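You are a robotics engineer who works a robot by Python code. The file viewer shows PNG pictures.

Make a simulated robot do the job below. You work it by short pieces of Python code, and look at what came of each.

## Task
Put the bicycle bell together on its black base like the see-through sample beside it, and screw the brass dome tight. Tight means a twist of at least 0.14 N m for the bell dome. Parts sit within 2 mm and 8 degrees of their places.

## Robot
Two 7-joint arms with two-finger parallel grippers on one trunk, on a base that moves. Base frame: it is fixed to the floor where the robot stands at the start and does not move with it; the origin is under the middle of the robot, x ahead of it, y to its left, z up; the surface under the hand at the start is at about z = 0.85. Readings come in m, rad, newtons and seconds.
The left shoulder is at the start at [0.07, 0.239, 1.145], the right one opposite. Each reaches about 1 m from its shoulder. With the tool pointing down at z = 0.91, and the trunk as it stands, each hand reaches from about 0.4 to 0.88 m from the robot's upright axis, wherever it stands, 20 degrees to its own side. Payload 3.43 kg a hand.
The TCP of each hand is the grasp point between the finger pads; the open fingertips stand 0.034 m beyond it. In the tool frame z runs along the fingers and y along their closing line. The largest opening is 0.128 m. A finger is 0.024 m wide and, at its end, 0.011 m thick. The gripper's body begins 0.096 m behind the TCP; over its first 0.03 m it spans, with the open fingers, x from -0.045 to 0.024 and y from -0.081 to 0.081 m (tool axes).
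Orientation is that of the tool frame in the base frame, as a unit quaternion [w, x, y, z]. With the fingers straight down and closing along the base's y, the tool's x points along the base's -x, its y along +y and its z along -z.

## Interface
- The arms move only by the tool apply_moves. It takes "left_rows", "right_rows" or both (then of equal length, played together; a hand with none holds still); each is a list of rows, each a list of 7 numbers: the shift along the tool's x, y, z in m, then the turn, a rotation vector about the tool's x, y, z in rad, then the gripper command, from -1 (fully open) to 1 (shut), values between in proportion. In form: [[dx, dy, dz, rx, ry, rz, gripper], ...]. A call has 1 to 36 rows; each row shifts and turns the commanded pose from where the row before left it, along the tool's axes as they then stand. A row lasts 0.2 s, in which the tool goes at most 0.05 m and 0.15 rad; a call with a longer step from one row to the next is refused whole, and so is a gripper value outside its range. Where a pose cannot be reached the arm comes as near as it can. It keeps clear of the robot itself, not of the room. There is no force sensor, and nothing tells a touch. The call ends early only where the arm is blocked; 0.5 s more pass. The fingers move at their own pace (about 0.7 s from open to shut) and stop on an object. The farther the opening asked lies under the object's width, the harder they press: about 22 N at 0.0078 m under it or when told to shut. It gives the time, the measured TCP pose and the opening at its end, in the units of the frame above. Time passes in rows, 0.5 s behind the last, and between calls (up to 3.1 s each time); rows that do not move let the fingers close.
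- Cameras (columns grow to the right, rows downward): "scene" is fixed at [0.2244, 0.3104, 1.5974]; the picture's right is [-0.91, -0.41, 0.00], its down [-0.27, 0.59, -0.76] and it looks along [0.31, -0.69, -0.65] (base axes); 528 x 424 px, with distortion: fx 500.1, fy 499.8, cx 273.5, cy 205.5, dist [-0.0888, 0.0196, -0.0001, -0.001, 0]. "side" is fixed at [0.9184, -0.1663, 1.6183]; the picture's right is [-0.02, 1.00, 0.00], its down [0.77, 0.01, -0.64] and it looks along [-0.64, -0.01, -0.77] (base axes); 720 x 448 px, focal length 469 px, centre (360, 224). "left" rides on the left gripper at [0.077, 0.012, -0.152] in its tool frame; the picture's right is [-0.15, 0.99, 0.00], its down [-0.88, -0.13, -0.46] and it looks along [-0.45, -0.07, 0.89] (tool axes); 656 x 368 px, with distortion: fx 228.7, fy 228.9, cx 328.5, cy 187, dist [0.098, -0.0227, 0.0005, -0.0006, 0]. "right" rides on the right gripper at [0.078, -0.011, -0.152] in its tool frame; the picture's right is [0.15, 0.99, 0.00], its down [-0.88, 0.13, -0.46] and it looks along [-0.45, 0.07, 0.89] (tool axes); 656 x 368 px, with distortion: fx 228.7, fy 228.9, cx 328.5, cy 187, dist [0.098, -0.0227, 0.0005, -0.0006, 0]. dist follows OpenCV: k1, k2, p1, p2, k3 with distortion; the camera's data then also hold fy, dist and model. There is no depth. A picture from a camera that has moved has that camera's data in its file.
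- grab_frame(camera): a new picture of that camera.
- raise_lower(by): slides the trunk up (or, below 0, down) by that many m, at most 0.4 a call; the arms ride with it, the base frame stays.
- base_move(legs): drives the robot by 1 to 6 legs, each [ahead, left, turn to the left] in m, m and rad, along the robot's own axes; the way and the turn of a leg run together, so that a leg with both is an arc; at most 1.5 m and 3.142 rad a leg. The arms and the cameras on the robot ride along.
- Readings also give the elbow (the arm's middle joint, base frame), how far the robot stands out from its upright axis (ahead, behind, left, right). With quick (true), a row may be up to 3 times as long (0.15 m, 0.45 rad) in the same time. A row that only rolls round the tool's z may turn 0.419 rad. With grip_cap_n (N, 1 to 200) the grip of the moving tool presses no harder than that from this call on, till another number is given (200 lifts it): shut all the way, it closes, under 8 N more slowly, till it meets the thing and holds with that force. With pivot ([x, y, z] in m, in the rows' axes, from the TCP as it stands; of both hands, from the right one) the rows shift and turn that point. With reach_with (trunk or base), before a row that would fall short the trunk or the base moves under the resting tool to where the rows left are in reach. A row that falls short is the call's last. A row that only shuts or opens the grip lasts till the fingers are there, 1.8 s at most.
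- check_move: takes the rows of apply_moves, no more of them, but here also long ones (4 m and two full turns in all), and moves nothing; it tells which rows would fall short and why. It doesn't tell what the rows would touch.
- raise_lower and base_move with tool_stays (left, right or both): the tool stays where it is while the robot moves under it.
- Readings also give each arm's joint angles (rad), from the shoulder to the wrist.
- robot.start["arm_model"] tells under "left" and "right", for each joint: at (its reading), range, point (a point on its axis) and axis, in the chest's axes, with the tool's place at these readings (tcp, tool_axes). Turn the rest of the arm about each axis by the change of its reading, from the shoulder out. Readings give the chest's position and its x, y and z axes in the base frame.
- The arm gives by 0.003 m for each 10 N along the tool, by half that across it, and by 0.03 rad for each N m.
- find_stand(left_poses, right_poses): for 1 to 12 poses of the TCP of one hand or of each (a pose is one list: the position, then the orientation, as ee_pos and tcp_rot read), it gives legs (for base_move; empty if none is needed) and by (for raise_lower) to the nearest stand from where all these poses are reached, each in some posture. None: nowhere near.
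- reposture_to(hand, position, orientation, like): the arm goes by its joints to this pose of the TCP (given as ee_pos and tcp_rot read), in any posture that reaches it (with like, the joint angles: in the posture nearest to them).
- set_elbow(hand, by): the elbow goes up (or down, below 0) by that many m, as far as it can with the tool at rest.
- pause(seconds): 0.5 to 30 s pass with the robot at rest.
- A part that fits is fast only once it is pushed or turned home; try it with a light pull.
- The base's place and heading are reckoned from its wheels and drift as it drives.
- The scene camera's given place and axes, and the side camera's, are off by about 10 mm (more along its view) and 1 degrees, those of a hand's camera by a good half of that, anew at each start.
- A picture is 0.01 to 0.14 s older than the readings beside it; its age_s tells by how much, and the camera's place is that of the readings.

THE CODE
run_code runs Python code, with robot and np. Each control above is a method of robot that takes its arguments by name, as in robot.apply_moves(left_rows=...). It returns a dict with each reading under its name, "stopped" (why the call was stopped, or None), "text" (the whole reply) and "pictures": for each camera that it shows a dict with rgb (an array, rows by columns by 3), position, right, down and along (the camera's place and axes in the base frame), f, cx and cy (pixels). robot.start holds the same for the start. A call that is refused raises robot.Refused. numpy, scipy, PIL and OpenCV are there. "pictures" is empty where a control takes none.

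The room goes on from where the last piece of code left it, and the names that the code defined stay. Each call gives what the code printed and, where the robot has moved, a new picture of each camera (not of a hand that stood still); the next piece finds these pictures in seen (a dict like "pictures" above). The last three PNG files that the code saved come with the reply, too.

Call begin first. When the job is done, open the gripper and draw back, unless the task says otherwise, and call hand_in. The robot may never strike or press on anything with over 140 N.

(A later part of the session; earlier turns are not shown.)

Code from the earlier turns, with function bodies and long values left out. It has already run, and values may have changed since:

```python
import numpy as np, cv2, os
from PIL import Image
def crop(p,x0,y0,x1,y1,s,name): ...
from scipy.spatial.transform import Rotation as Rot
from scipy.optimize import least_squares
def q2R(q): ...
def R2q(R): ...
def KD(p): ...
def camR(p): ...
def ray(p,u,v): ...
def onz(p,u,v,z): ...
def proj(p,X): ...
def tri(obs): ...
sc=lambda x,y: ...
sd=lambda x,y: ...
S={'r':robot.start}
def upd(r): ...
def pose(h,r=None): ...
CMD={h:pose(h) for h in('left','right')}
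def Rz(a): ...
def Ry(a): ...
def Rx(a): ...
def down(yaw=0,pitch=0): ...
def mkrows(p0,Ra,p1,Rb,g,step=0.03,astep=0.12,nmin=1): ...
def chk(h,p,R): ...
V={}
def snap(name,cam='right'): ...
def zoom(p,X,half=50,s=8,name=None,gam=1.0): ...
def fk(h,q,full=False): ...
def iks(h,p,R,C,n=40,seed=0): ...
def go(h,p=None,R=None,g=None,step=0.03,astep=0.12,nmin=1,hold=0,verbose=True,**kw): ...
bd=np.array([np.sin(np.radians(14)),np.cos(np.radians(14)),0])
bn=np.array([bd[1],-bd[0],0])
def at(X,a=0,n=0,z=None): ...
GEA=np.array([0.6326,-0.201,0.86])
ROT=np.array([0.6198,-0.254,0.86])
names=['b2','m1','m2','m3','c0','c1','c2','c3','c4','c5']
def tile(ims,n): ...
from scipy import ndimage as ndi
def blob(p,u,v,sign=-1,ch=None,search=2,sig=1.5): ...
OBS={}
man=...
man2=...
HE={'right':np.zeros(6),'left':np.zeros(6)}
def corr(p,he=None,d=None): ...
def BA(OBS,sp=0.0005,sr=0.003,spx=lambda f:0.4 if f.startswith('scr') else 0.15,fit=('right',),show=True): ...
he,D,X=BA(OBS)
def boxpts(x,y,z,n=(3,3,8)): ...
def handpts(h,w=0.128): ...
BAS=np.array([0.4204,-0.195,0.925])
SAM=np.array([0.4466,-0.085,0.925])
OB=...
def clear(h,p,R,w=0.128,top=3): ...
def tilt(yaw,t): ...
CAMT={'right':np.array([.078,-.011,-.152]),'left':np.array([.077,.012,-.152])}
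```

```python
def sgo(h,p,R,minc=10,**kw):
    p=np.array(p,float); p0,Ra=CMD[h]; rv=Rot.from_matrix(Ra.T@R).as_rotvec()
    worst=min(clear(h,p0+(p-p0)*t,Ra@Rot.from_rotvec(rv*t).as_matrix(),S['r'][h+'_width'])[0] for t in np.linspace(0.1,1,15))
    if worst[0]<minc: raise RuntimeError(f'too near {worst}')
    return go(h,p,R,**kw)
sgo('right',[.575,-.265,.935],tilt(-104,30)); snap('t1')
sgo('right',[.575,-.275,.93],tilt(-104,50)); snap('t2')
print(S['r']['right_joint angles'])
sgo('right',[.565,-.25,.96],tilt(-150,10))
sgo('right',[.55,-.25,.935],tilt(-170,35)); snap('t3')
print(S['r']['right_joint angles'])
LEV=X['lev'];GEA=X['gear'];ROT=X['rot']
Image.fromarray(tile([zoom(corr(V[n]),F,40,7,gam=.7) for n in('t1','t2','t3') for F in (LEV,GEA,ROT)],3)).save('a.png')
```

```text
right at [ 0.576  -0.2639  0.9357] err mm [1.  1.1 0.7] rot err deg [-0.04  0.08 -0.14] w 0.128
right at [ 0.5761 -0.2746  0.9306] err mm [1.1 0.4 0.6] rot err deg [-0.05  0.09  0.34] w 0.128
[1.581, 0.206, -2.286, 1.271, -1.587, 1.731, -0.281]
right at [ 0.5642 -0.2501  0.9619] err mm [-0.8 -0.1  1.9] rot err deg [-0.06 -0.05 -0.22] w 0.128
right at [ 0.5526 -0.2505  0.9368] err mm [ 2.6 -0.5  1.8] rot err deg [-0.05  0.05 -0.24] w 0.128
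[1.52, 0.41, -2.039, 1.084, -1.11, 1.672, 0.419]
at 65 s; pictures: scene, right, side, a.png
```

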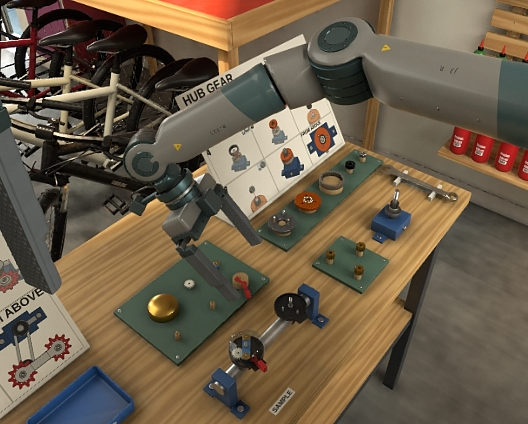

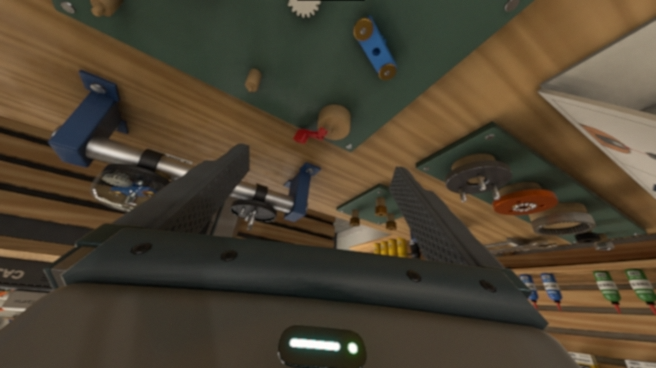

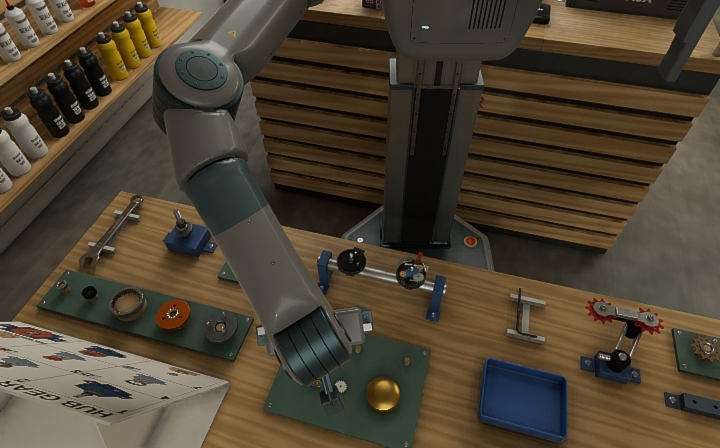

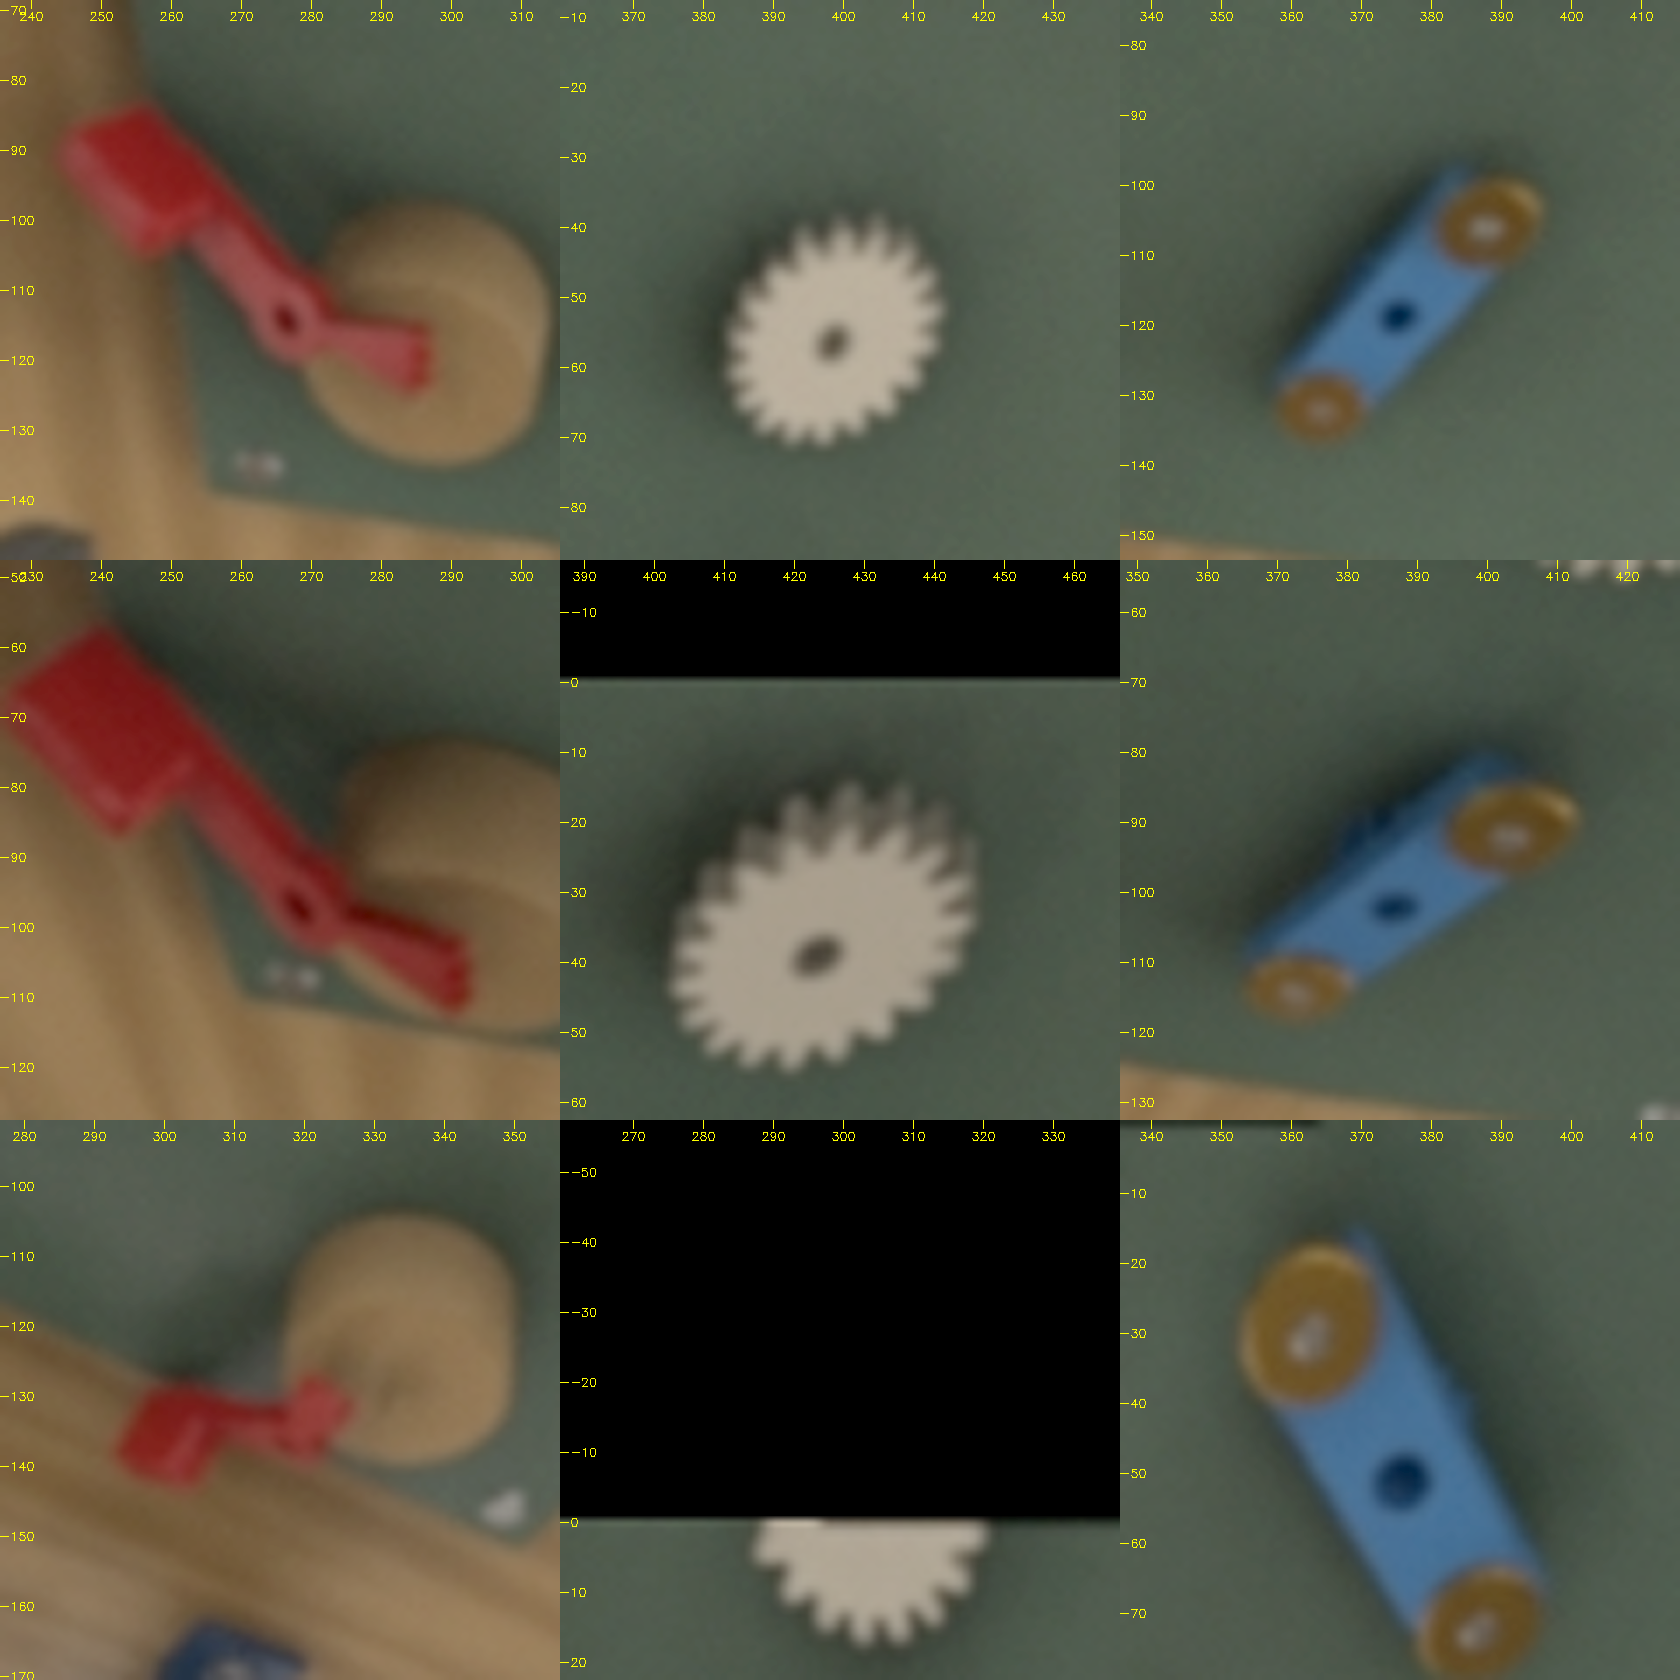

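```python
def lookpose(h,X,yaw,t,dist,xt=0.07):
    # pose so that X sits at tool x=xt, and dist from the camera
    R=tilt(yaw,t); c=CAMT[h]; zt=c[2]+np.sqrt(dist**2-(xt-c[0])**2)
    return np.array(X)-R@np.array([xt,0,zt]),R
B0=np.array([.4204,-.195,.922]); S0=np.array([.4466,-.085,.925])
for a in [(B0,-170,35,.15,.075),(B0,-150,45,.14,.075),(B0,-104,50,.14,.075),(S0,-104,55,.14,.075),(S0,-150,45,.14,.075),(B0,50,35,.15,.075),(S0,50,35,.15,.075)]:
    p,R=lookpose('right',*a); print(a[1:],p,clear('right',p,R))
sgo('right',[.52,-.24,1.0],tilt(-170,35))
sgo('right',*lookpose('right',B0,-170,35,.15,.075)); snap('b4'); print(S['r']['right_joint angles'])
```

```text
(-170, 35, 0.15, 0.075) [ 0.3588 -0.2059  0.9634] [(36.6, 'bar'), (37.3, 'sample'), (39.0, 'base')]
(-150, 45, 0.14, 0.075) [ 0.3671 -0.2258  0.9665] [(37.4, 'sample'), (40.7, 'bar'), (44.4, 'hubmat1')]
(-104, 50, 0.14, 0.075) [ 0.4065 -0.2507  0.9717] [(27.2, 'sample'), (39.3, 'base'), (52.2, 'bar')]
(-104, 55, 0.14, 0.075) [ 0.4338 -0.1363  0.9795] [(28.4, 'base'), (29.6, 'sample'), (56.9, 'bar')]
(-150, 45, 0.14, 0.075) [ 0.3933 -0.1158  0.9695] [(-3.0, 'base'), (15.0, 'bar'), (33.0, 'sample')]
(50, 35, 0.15, 0.075) [ 0.4606 -0.147   0.9634] [(-15.6, 'sample'), (13.1, 'bar'), (45.4, 'base')]
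(50, 35, 0.15, 0.075) [ 0.4868 -0.037   0.9664] [(33.0, 'sample'), (37.3, 'bar'), (64.1, 'peg2')]
right at [ 0.5217 -0.241   1.0011] err mm [ 1.7 -1.   1.1] rot err deg [-0.22 -0.22 -0.06] w 0.128
Traceback (most recent call last):
  File "code17", line 10, in <module>
    sgo('right',*lookpose('right',B0,-170,35,.15,.075)); snap('b4'); print(S['r']['right_joint angles'])
    ~~~^^^^^^^^^^^^^^^^^^^^^^^^^^^^^^^^^^^^^^^^^^^^^^^^
  File "code16", line 5, in sgo
    if worst[0]<minc: raise RuntimeError(f'too near {worst}')
                      ^^^^^^^^^^^^^^^^^^^^^^^^^^^^^^^^^^^^^^^
RuntimeError: too near (1.5, 'base')
at 67 s; pictures: scene, right, side
```

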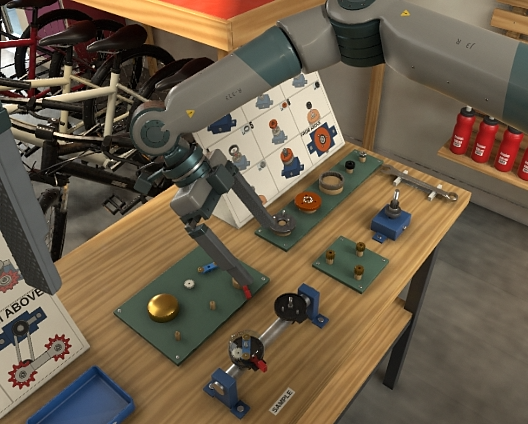

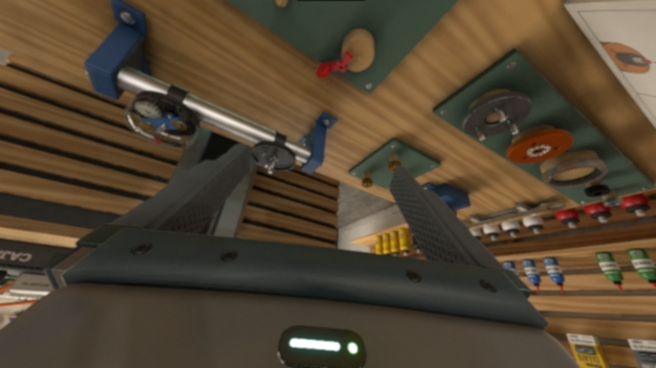

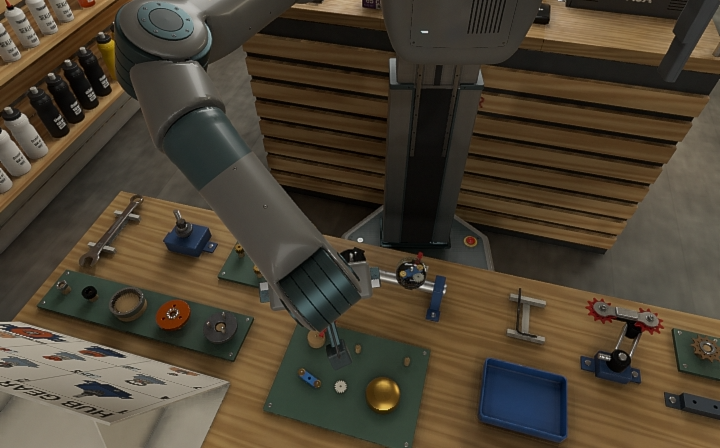

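```python
def hop(h,p,R,zs=1.01,minc=10,**kw):
    p=np.array(p,float); p0,Ra=CMD[h]; z=max(zs,p[2])
    if p0[2]<zs-0.002: sgo(h,[p0[0],p0[1],zs],Ra,minc=min(minc,clear(h,p0,Ra,S['r'][h+'_width'])[0][0]-1),verbose=False)
    sgo(h,[p[0],p[1],z],R,minc=minc,verbose=False,astep=.14)
    return sgo(h,p,R,minc=minc,**kw)
snap('t4')
hop('right',*lookpose('right',B0,-170,35,.15,.075)); snap('b4'); print(S['r']['right_joint angles'])
hop('right',*lookpose('right',B0,-104,50,.135,.075)); snap('b5'); print(S['r']['right_joint angles'])
hop('right',*lookpose('right',S0,-104,55,.135,.075),zs=1.02); snap('s6'); print(S['r']['right_joint angles'])
Image.fromarray(tile([zoom(corr(V[n]),F,65,7,gam=.55) for n,F in(('b4',B0),('b5',B0))],2)[::-1,::-1].copy()).save('a.png')
Image.fromarray(zoom(corr(V['s6']),S0,70,8,gam=.6)[::-1,::-1].copy()).save('b.png')
```

```text
right at [ 0.3598 -0.2062  0.9648] err mm [ 1.05 -0.33  1.44] rot err deg [-0.12 -0.07 -0.09] w 0.128
[1.637, 0.616, -2.079, 1.909, -1.134, 1.426, 0.963]
right at [ 0.4057 -0.2545  0.9695] err mm [ 0.12 -0.06  1.  ] rot err deg [-0.09  0.07 -0.1 ] w 0.128
[1.655, 0.333, -2.213, 1.925, -1.499, 1.815, 0.244]
right at [ 0.4328 -0.1413  0.9768] err mm [-0.02 -1.02  0.13] rot err deg [0.02 0.1  0.12] w 0.128
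[1.66, 0.016, -2.232, 1.63, -1.307, 1.848, 0.192]
at 78 s; pictures: scene, right, side, a.png, b.png
```

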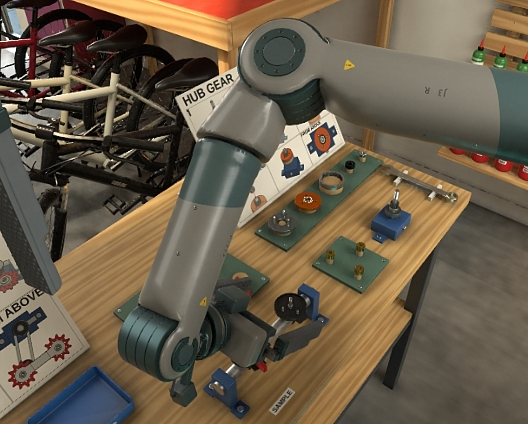

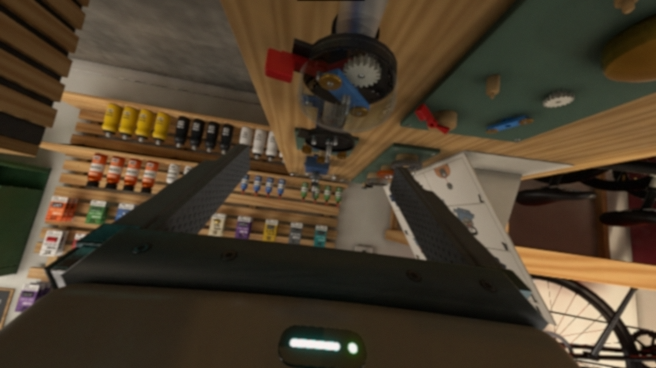

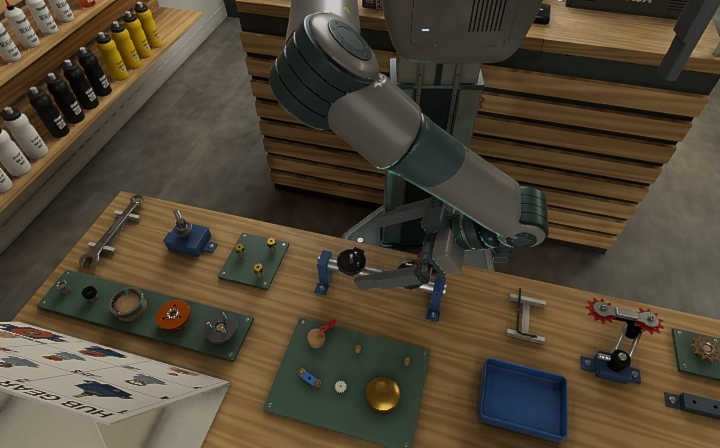

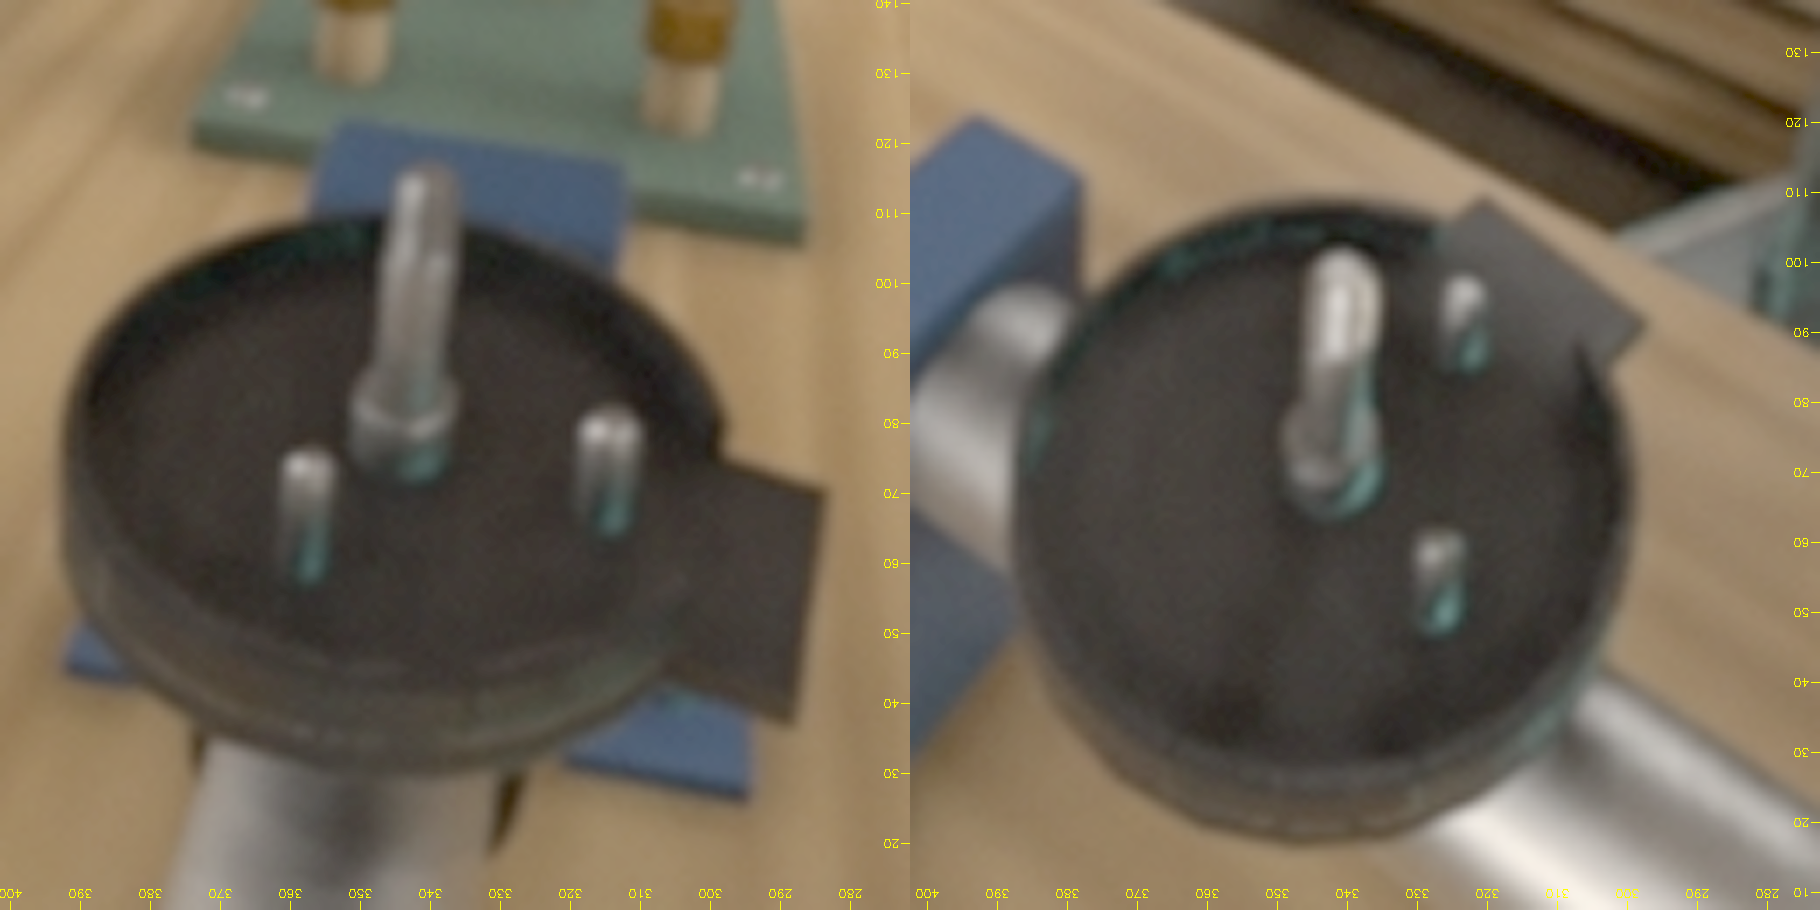

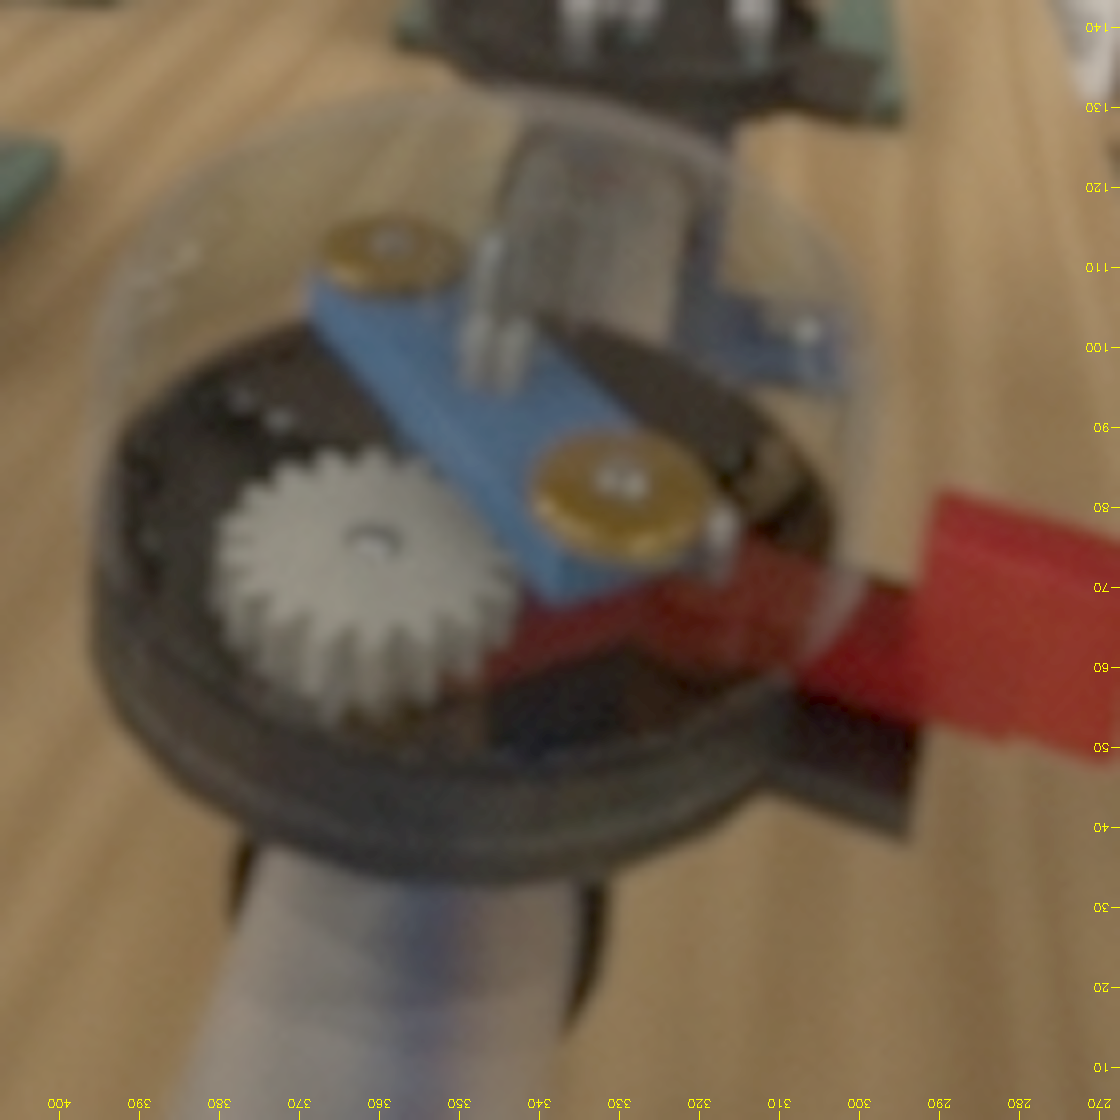

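```python
for f,ch,dd in (('gear',None,dict(t1=(398.5,56.5),t2=(423.3,39))),('rot',2,dict(t1=(375.3,118.8),t2=(386.5,102.3),t3=(375.7,51.5))),('lev',0,dict(t1=(276.6,114.2),t2=(268.2,97.3)))):
    for n,uv in dd.items():
        b=blob(V[n],*uv,-1,ch,sig=2); 
        if b is not None: OBS[(f,n)]=b[0]
for k in [('scr2','c4'),('scr2','c5'),('scr2','m2')]: OBS.pop(k,None)
mp={'tabA':dict(b1=(287.8,170.7),b2=(295.8,67),b4=(297,91),b5=(288,36.5)),'tabB':dict(b1=(279.8,196),b2=(286.2,104),b4=(320.3,109.3),b5=(283.3,70.3)),
'pinL':dict(b1=(304.3,195.3),b2=(316.8,98),b4=(323.3,95.5),b5=(314.3,79.5)),'pinG':dict(b1=(336.5,187.3),b2=(357.7,85.5),b4=(326.5,59),b5=(357.5,73.8)),
'post':dict(b1=(326.7,213.7),b2=(346,114.5),b4=(340.3,97.5),b5=(340,114))}
for f in mp:
    for n,uv in mp[f].items(): OBS[(f,n)]=np.array(uv,float)
spx=lambda f:0.15 if f in('gear','rot','lev') else 0.45
he,D,X=BA(OBS,sp=0.0007,spx=spx)
HE['right']=he['right']
for n in D: V[n]['d']=D[n]
Image.fromarray(tile([V[n]['rgb'] for n in('b1','b3','b4','b5','s4','s5')],2)).resize((1968,1656),Image.BICUBIC).save('a.png')
```

```text
HE right [ 4.3363  4.1489 -6.7103] [ 0.3777  0.3605 -0.126 ] sd [0.5028 0.7739 0.8009] [0.153  0.128  0.1637]
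b1 [ 0.   -0.32  0.94] [ 0.04 -0.03 -0.06] pinG:0.4 pinL:0.2 post:1.0 tabA:0.6 tabB:0.3
b2 [-0.56  0.08 -0.02] [-0.02 -0.12 -0.13] gear:0.0 pinG:0.2 pinL:0.3 post:0.7 rot:0.1 scr1:0.5 scr2:0.6 tabA:0.0 tabB:0.4
b4 [ 0.59 -0.54 -0.45] [-0.03  0.01 -0.1 ] pinG:0.4 pinL:0.3 post:0.3 tabA:0.6 tabB:0.5
b5 [-0.6  -0.17  0.16] [0.02 0.06 0.08] pinG:0.2 pinL:0.2 post:0.1 tabA:0.4 tabB:0.2
c0 [-0.11 -1.57  0.6 ] [0.03 0.05 0.1 ] gear:0.1 lev:0.1 rot:0.0 scr1:0.1 scr2:0.1 scr3:0.2
c1 [-0.86 -0.08  0.41] [0.03 0.03 0.14] gear:0.1 lev:0.3 rot:0.1 scr2:0.5
c2 [ 0.4  -0.94 -1.05] [-0.07  0.01 -0.01] gear:0.1 lev:0.1 rot:0.1 scr2:0.4 scr4:0.1
c3 [ 0.05  0.92 -1.28] [ 0.04  0.01 -0.08] gear:0.0 lev:0.1 rot:0.0 scr4:0.1
c4 [ 0.27 -0.27 -0.13] [-0.17 -0.05 -0.09] gear:0.1 lev:0.0 rot:0.1 scr1:0.3 scr3:0.3
c5 [0.84 0.65 0.04] [-0.05 -0.02 -0.15] gear:0.1 lev:0.1 rot:0.1 scr1:0.3
m1 [ 0.35 -0.28  0.02] [-0.04 -0.05  0.01] gear:0.0 rot:0.1
m2 [0.34 0.52 0.22] [ 0.02 -0.05 -0.  ] gear:0.1 lev:0.0 rot:0.1
m3 [0.34 0.24 0.56] [-0.01 -0.01  0.16] gear:0.1 lev:0.1 rot:0.0 scr1:0.5 scr2:1.3 scr4:0.1
t1 [-0.34  0.53 -0.04] [-0.02 -0.02 -0.02] gear:0.0 lev:0.0 rot:0.1
t2 [-0.76 -0.17 -0.04] [0.09 0.05 0.02] gear:0.1 lev:0.0 rot:0.1
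t3 [-0.05  1.28 -0.25] [0.07 0.02 0.07] rot:0.0
gear [ 0.6313 -0.2092  0.8678]
lev [ 0.5346 -0.2438  0.8774]
pinG [ 0.4318 -0.1855  0.9281]
pinL [ 0.4084 -0.19    0.9278]
post [ 0.4235 -0.1975  0.9431]
rot [ 0.619  -0.2607  0.8681]
scr1 [ 0.6615 -0.3203  0.861 ]
scr2 [ 0.514  -0.2828  0.8615]
scr3 [ 0.5692 -0.0697  0.8595]
scr4 [ 0.7158 -0.1066  0.86  ]
tabA [ 0.3977 -0.1737  0.9183]
tabB [ 0.3891 -0.1926  0.9201]
at 78 s; pictures: a.png
```

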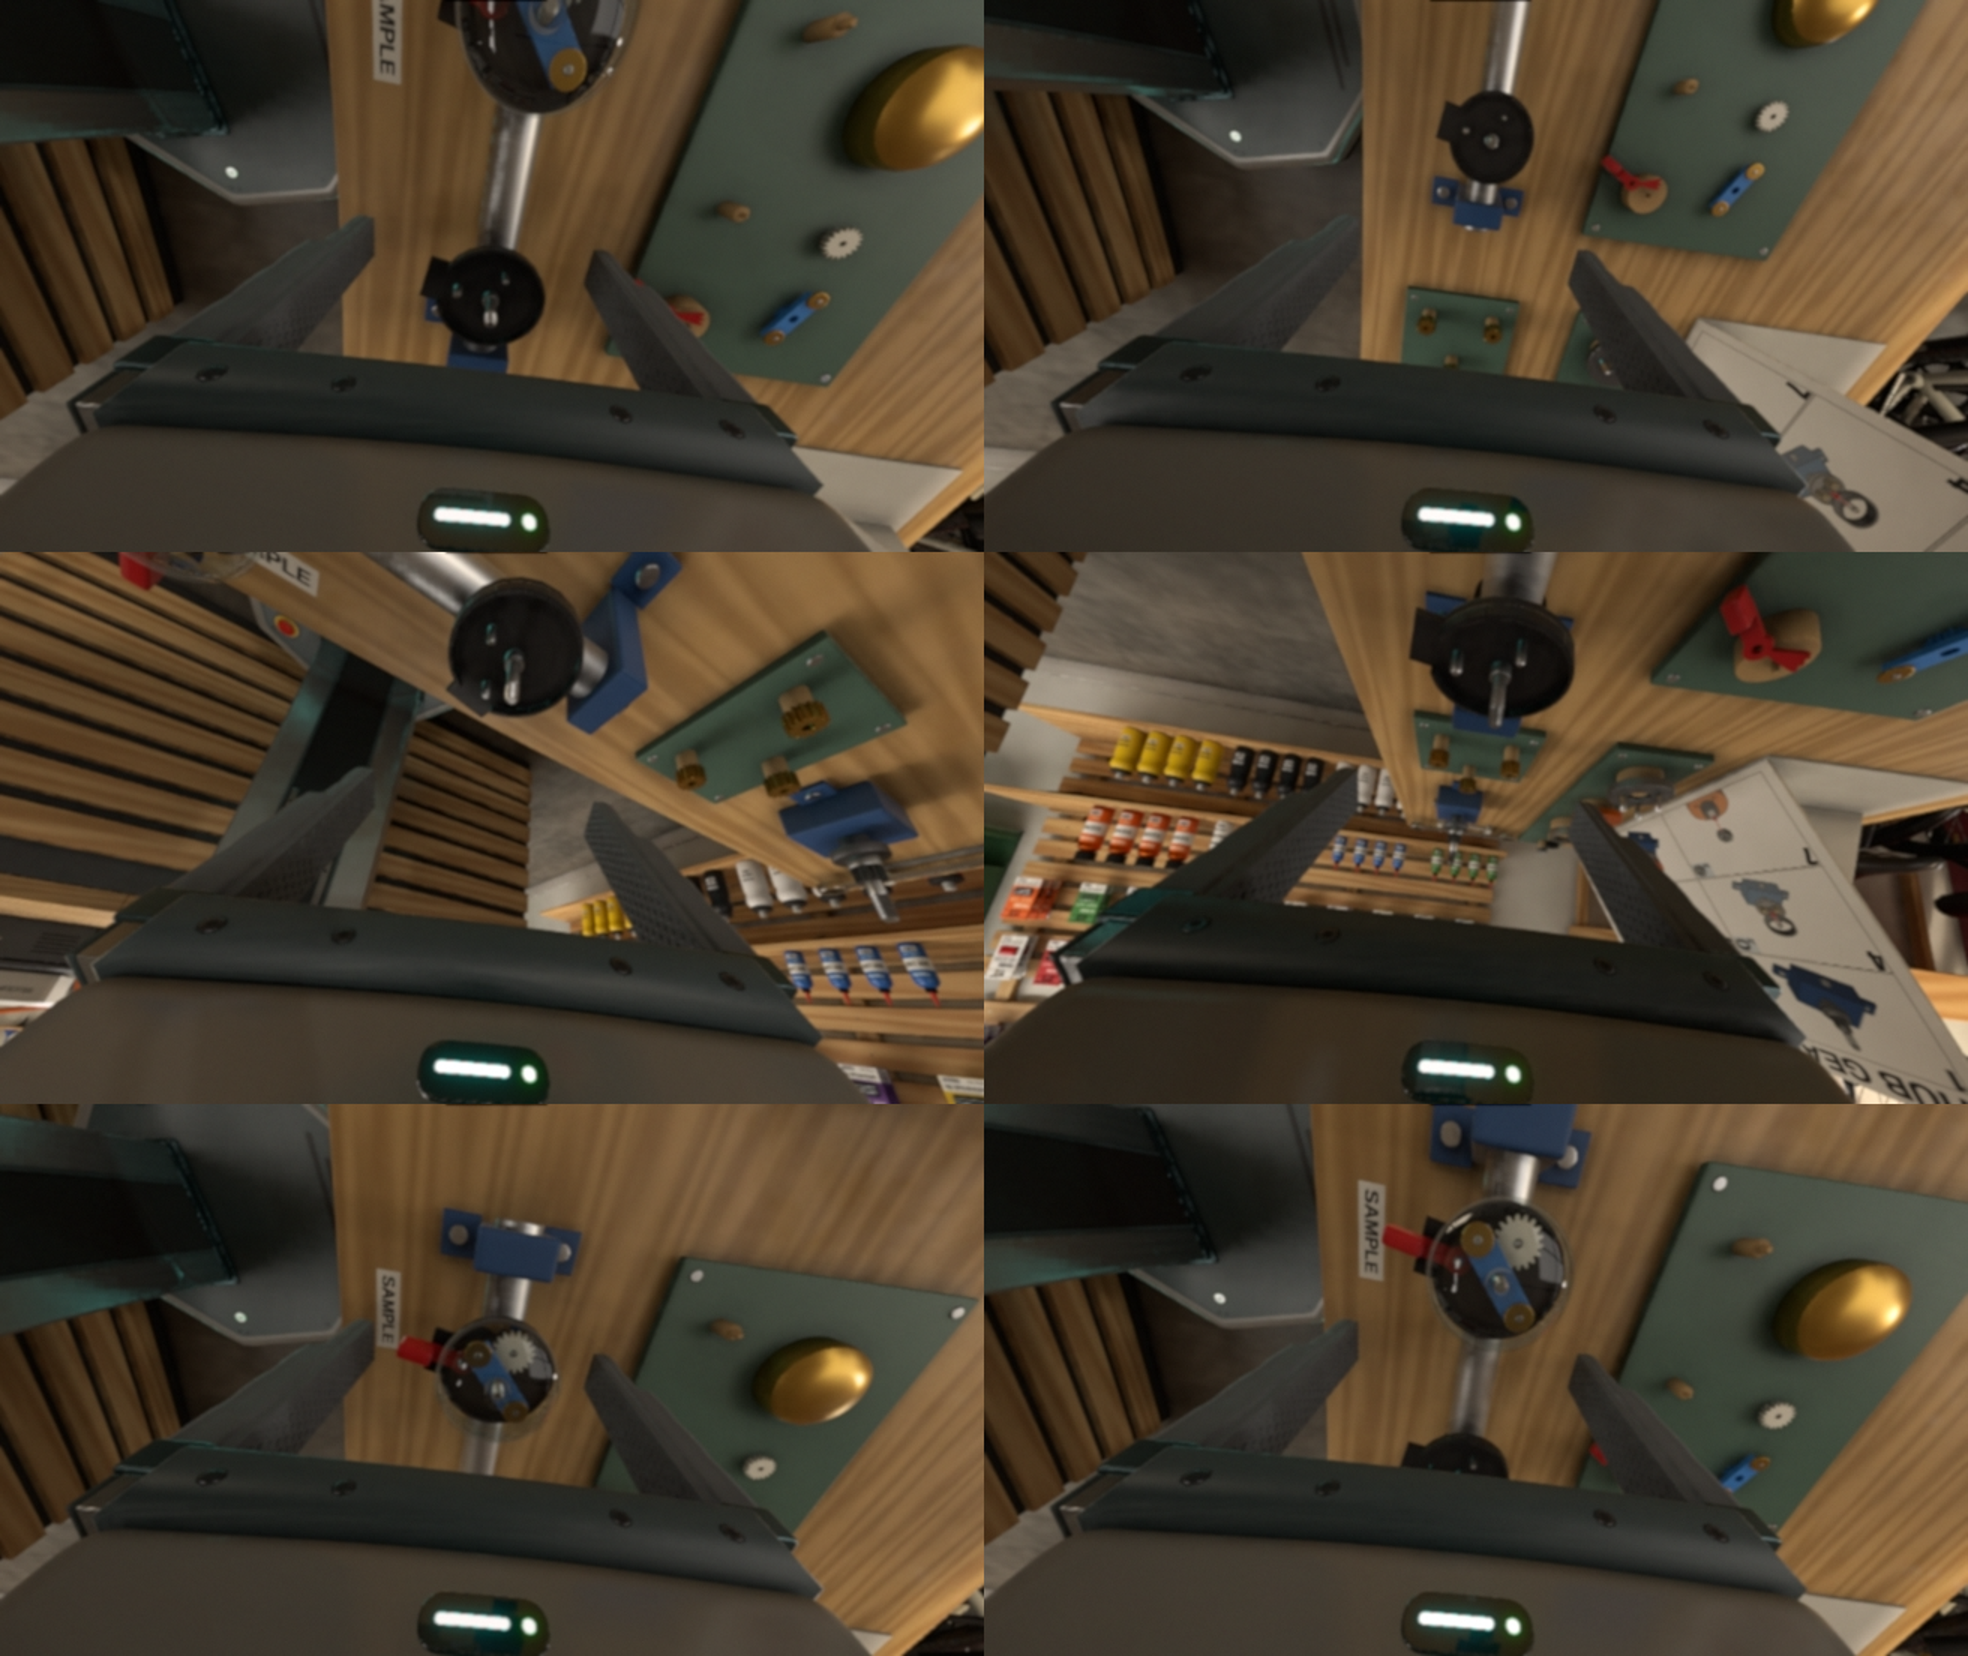

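```python
for k in OB:
    OB[k]=(np.array(OB[k][0]),OB[k][1],OB[k][2],OB[k][3]+0.007)
B0=np.array([.4235,-.1975,.925]); S0=B0+0.113*bd
OB['base']=(B0[:2],.03,.038,.947); OB['sample']=(S0[:2],.033,.055,.955); OB['bar']=((B0[:2]+S0[:2])/2,.115,.014,.925)
def orth(R):
    u,_,vt=np.linalg.svd(R); return u@vt
Ts=[p['tcp'][1].T@(p['position']-p['tcp'][0]) for p in V.values() if p['cam']=='right']
Rs=[p['tcp'][1].T@camR(p) for p in V.values() if p['cam']=='right']
print(np.mean(Ts,0),np.std(Ts,0)); MNT={'right':(np.mean(Ts,0),orth(np.mean(Rs,0)))}; print(MNT)
print(np.degrees(np.std([Rot.from_matrix(orth(r)@MNT['right'][1].T).as_rotvec() for r in Rs],0)))
def toolcam(h,p,he=None):
    he=HE[h] if he is None else he
    t,R=MNT[h]; q=dict(p); q['position']=t+R@he[:3]; q['right'],q['down'],q['along']=(R@Rot.from_rotvec(he[3:]).as_matrix()).T; return q
def toolpose(p):
    c=corr(p); tc=toolcam(p['cam'],p); R=camR(c)@camR(tc).T; return c['position']-R@tc['position'],R
def overlay(p,c,X,half,s,lines,gam=0.7,col=(0,255,0),pts=()):
    u,v=proj(c,X)[0] if len(X)==3 else X
    im=zoom(p,(u,v),half,s,gam=gam); o=np.array([int(round(u))-half,int(round(v))-half])
    for L in lines:
        q=((proj(c,np.array(L)) if np.array(L).shape[1]==3 else np.array(L))-o+.5)*s-.5
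        cv2.polylines(im,[np.round(q*16).astype(np.int32)],False,col,1,cv2.LINE_AA,4)
    for q in pts:
        q=((proj(c,q)[0] if len(q)==3 else np.array(q))-o+.5)*s-.5; cv2.circle(im,tuple(np.round(q*16).astype(int)),24,(255,0,255),-1,cv2.LINE_AA,4)
    return im
tc=toolcam('right',V['b2']); print(tc['position'])
def fingerlines(w):
    out=[]
    for s in(-1,1):
        y=s*w/2; y2=s*(w/2+.011)
        out.append([[.012,y,-.02],[.012,y,.034],[-.012,y,.034],[-.012,y,-.02]]); out.append([[.012,y,.034],[.012,y2,.034],[.012,y2,.0]])
    return out
Image.fromarray(tile([overlay(V[n],tc,np.array([0,s*.064,.02]),35,10,fingerlines(.128)) for n in('b2','c4') for s in(-1,1)],2)).save('a.png')
```

```text
[ 0.0777 -0.0117 -0.1521] [0.0009 0.0009 0.0008]
{'right': (array([ 0.0777, -0.0117, -0.1521]), array([[ 0.146 , -0.8805, -0.4511],
       [ 0.9893,  0.1298,  0.0667],
       [-0.0002, -0.456 ,  0.89  ]]))}
[0.0767 0.0819 0.0784]
[ 0.0777 -0.0073 -0.1599]
at 78 s; pictures: a.png
```

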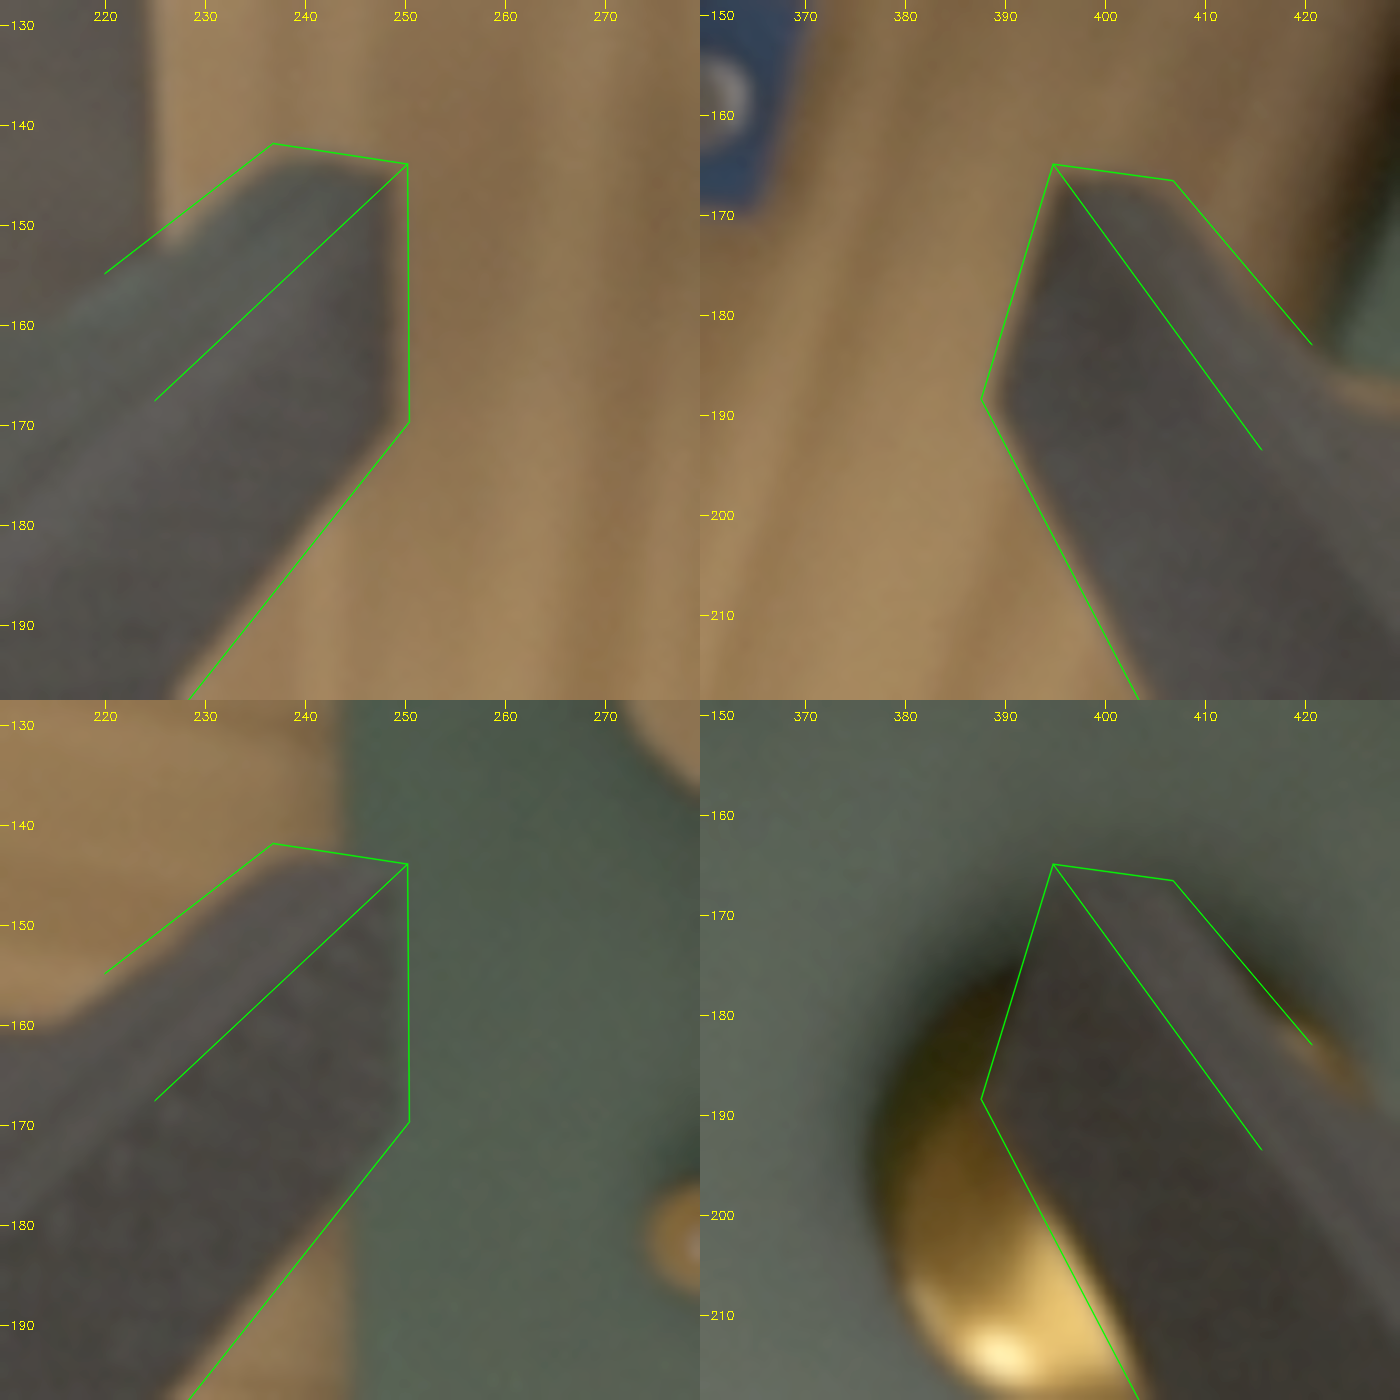

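```python
def snap(name,cam='right',wait=0.6,n=1):
    if wait: upd(robot.pause(seconds=wait))
    ps=[robot.grab_frame(camera=cam)['pictures'][cam] for i in range(n)]
    p=ps[-1]
    if n>1: p['rgb']=np.round(np.mean([a['rgb'] for a in ps],0)).astype(np.uint8)
    p['tcp']=pose(cam) if cam in('left','right') else None
    p['cmd']=CMD.get(cam); p['w']=S['r'].get(cam+'_width'); p['cam']=cam
    V[name]=p; return p
for v in V.values(): v.setdefault('w',0.128)
hop('right',[.42,-.20,1.0],down(-125),zs=1.03)
for k in range(4):
    p=snap('x',wait=0.5); print(p['tcp'][0],p['position'],p['tcp'][1].T@(p['position']-p['tcp'][0]),S['r']['chest position'])
snap('b6')
for i,(yw,off) in enumerate([(-165,0.02),(-206,0.03),(-250,0.03)]):
    R=down(yw); pp=B0-R[:,0]*off; pp[2]=1.0
    sgo('right',pp,R); p=snap(f'b{7+i}'); print(p['tcp'][0]-pp,p['tcp'][1].T@(p['position']-p['tcp'][0]))
sgo('right',pp,down(-125),astep=.14)
for i,(yw,off) in enumerate([(-60,0.03),(-10,0.03),(40,0.03)]):
    R=down(yw); pp=B0-R[:,0]*off; pp[2]=1.0
    sgo('right',pp,R); p=snap(f'b{10+i}'); print(p['tcp'][0]-pp,p['tcp'][1].T@(p['position']-p['tcp'][0]))
Image.fromarray(tile([V[f'b{n}']['rgb'] for n in range(7,13)],2)).resize((1968,1656),Image.BICUBIC).save('a.png')
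```

```text
right at [ 0.4197 -0.201   1.0004] err mm [-0.3 -1.   0.4] rot err deg [-0.1  -0.05  0.03] w 0.128
[ 0.4197 -0.1998  1.001 ] [ 0.4555 -0.1301  1.1528] [ 0.0775 -0.0103 -0.1519] [-0.0534, 0.0005, 1.2994]
[ 0.4196 -0.1998  1.001 ] [ 0.4554 -0.13    1.1528] [ 0.0776 -0.0104 -0.1519] [-0.0534, 0.0005, 1.2994]
[ 0.4196 -0.1997  1.001 ] [ 0.4554 -0.13    1.1528] [ 0.0775 -0.0103 -0.1519] [-0.0534, 0.0005, 1.2994]
[ 0.4197 -0.1997  1.0011] [ 0.4554 -0.13    1.1528] [ 0.0774 -0.0104 -0.1518] [-0.0534, 0.0005, 1.2994]
right at [ 0.4045 -0.204   1.0007] err mm [ 0.32 -1.32  0.7 ] rot err deg [-0.04  0.34 -0.05] w 0.128
[-0.0001 -0.0008  0.0009] [ 0.0782 -0.0126 -0.1529]
right at [ 0.3968 -0.1854  1.0009] err mm [ 0.26 -1.05  0.9 ] rot err deg [ 0.11 -0.03 -0.02] w 0.128
[ 0.0004 -0.0012  0.001 ] [ 0.0762 -0.0129 -0.1517]
right at [ 0.4122 -0.1704  1.0022] err mm [-1.04 -1.09  2.2 ] rot err deg [-0.07 -0.09  0.04] w 0.128
[-0.0005 -0.0012  0.002 ] [ 0.0755 -0.0133 -0.1518]
right at [ 0.4133 -0.1696  1.0009] err mm [ 0.06 -0.29  0.9 ] rot err deg [-0.31  0.1   0.03] w 0.128
right at [ 0.4402 -0.2251  1.0015] err mm [ 1.7  -1.62  1.5 ] rot err deg [ 0.07  0.35 -0.26] w 0.128
[ 0.0017 -0.0015  0.0015] [ 0.0787 -0.013  -0.1512]
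right at [ 0.4539 -0.2027  0.9998] err mm [ 0.86  0.01 -0.2 ] rot err deg [0.01 0.11 0.02] w 0.128
[ 0.0009 -0.0002 -0.0002] [ 0.0776 -0.0114 -0.1532]
right at [ 0.4457 -0.1781  1.0017] err mm [-0.78  0.12  1.7 ] rot err deg [ 0.03  0.25 -0.12] w 0.128
[-0.0006 -0.0001  0.0016] [ 0.0765 -0.0128 -0.1513]
at 105 s; pictures: scene, right, side, a.png
```

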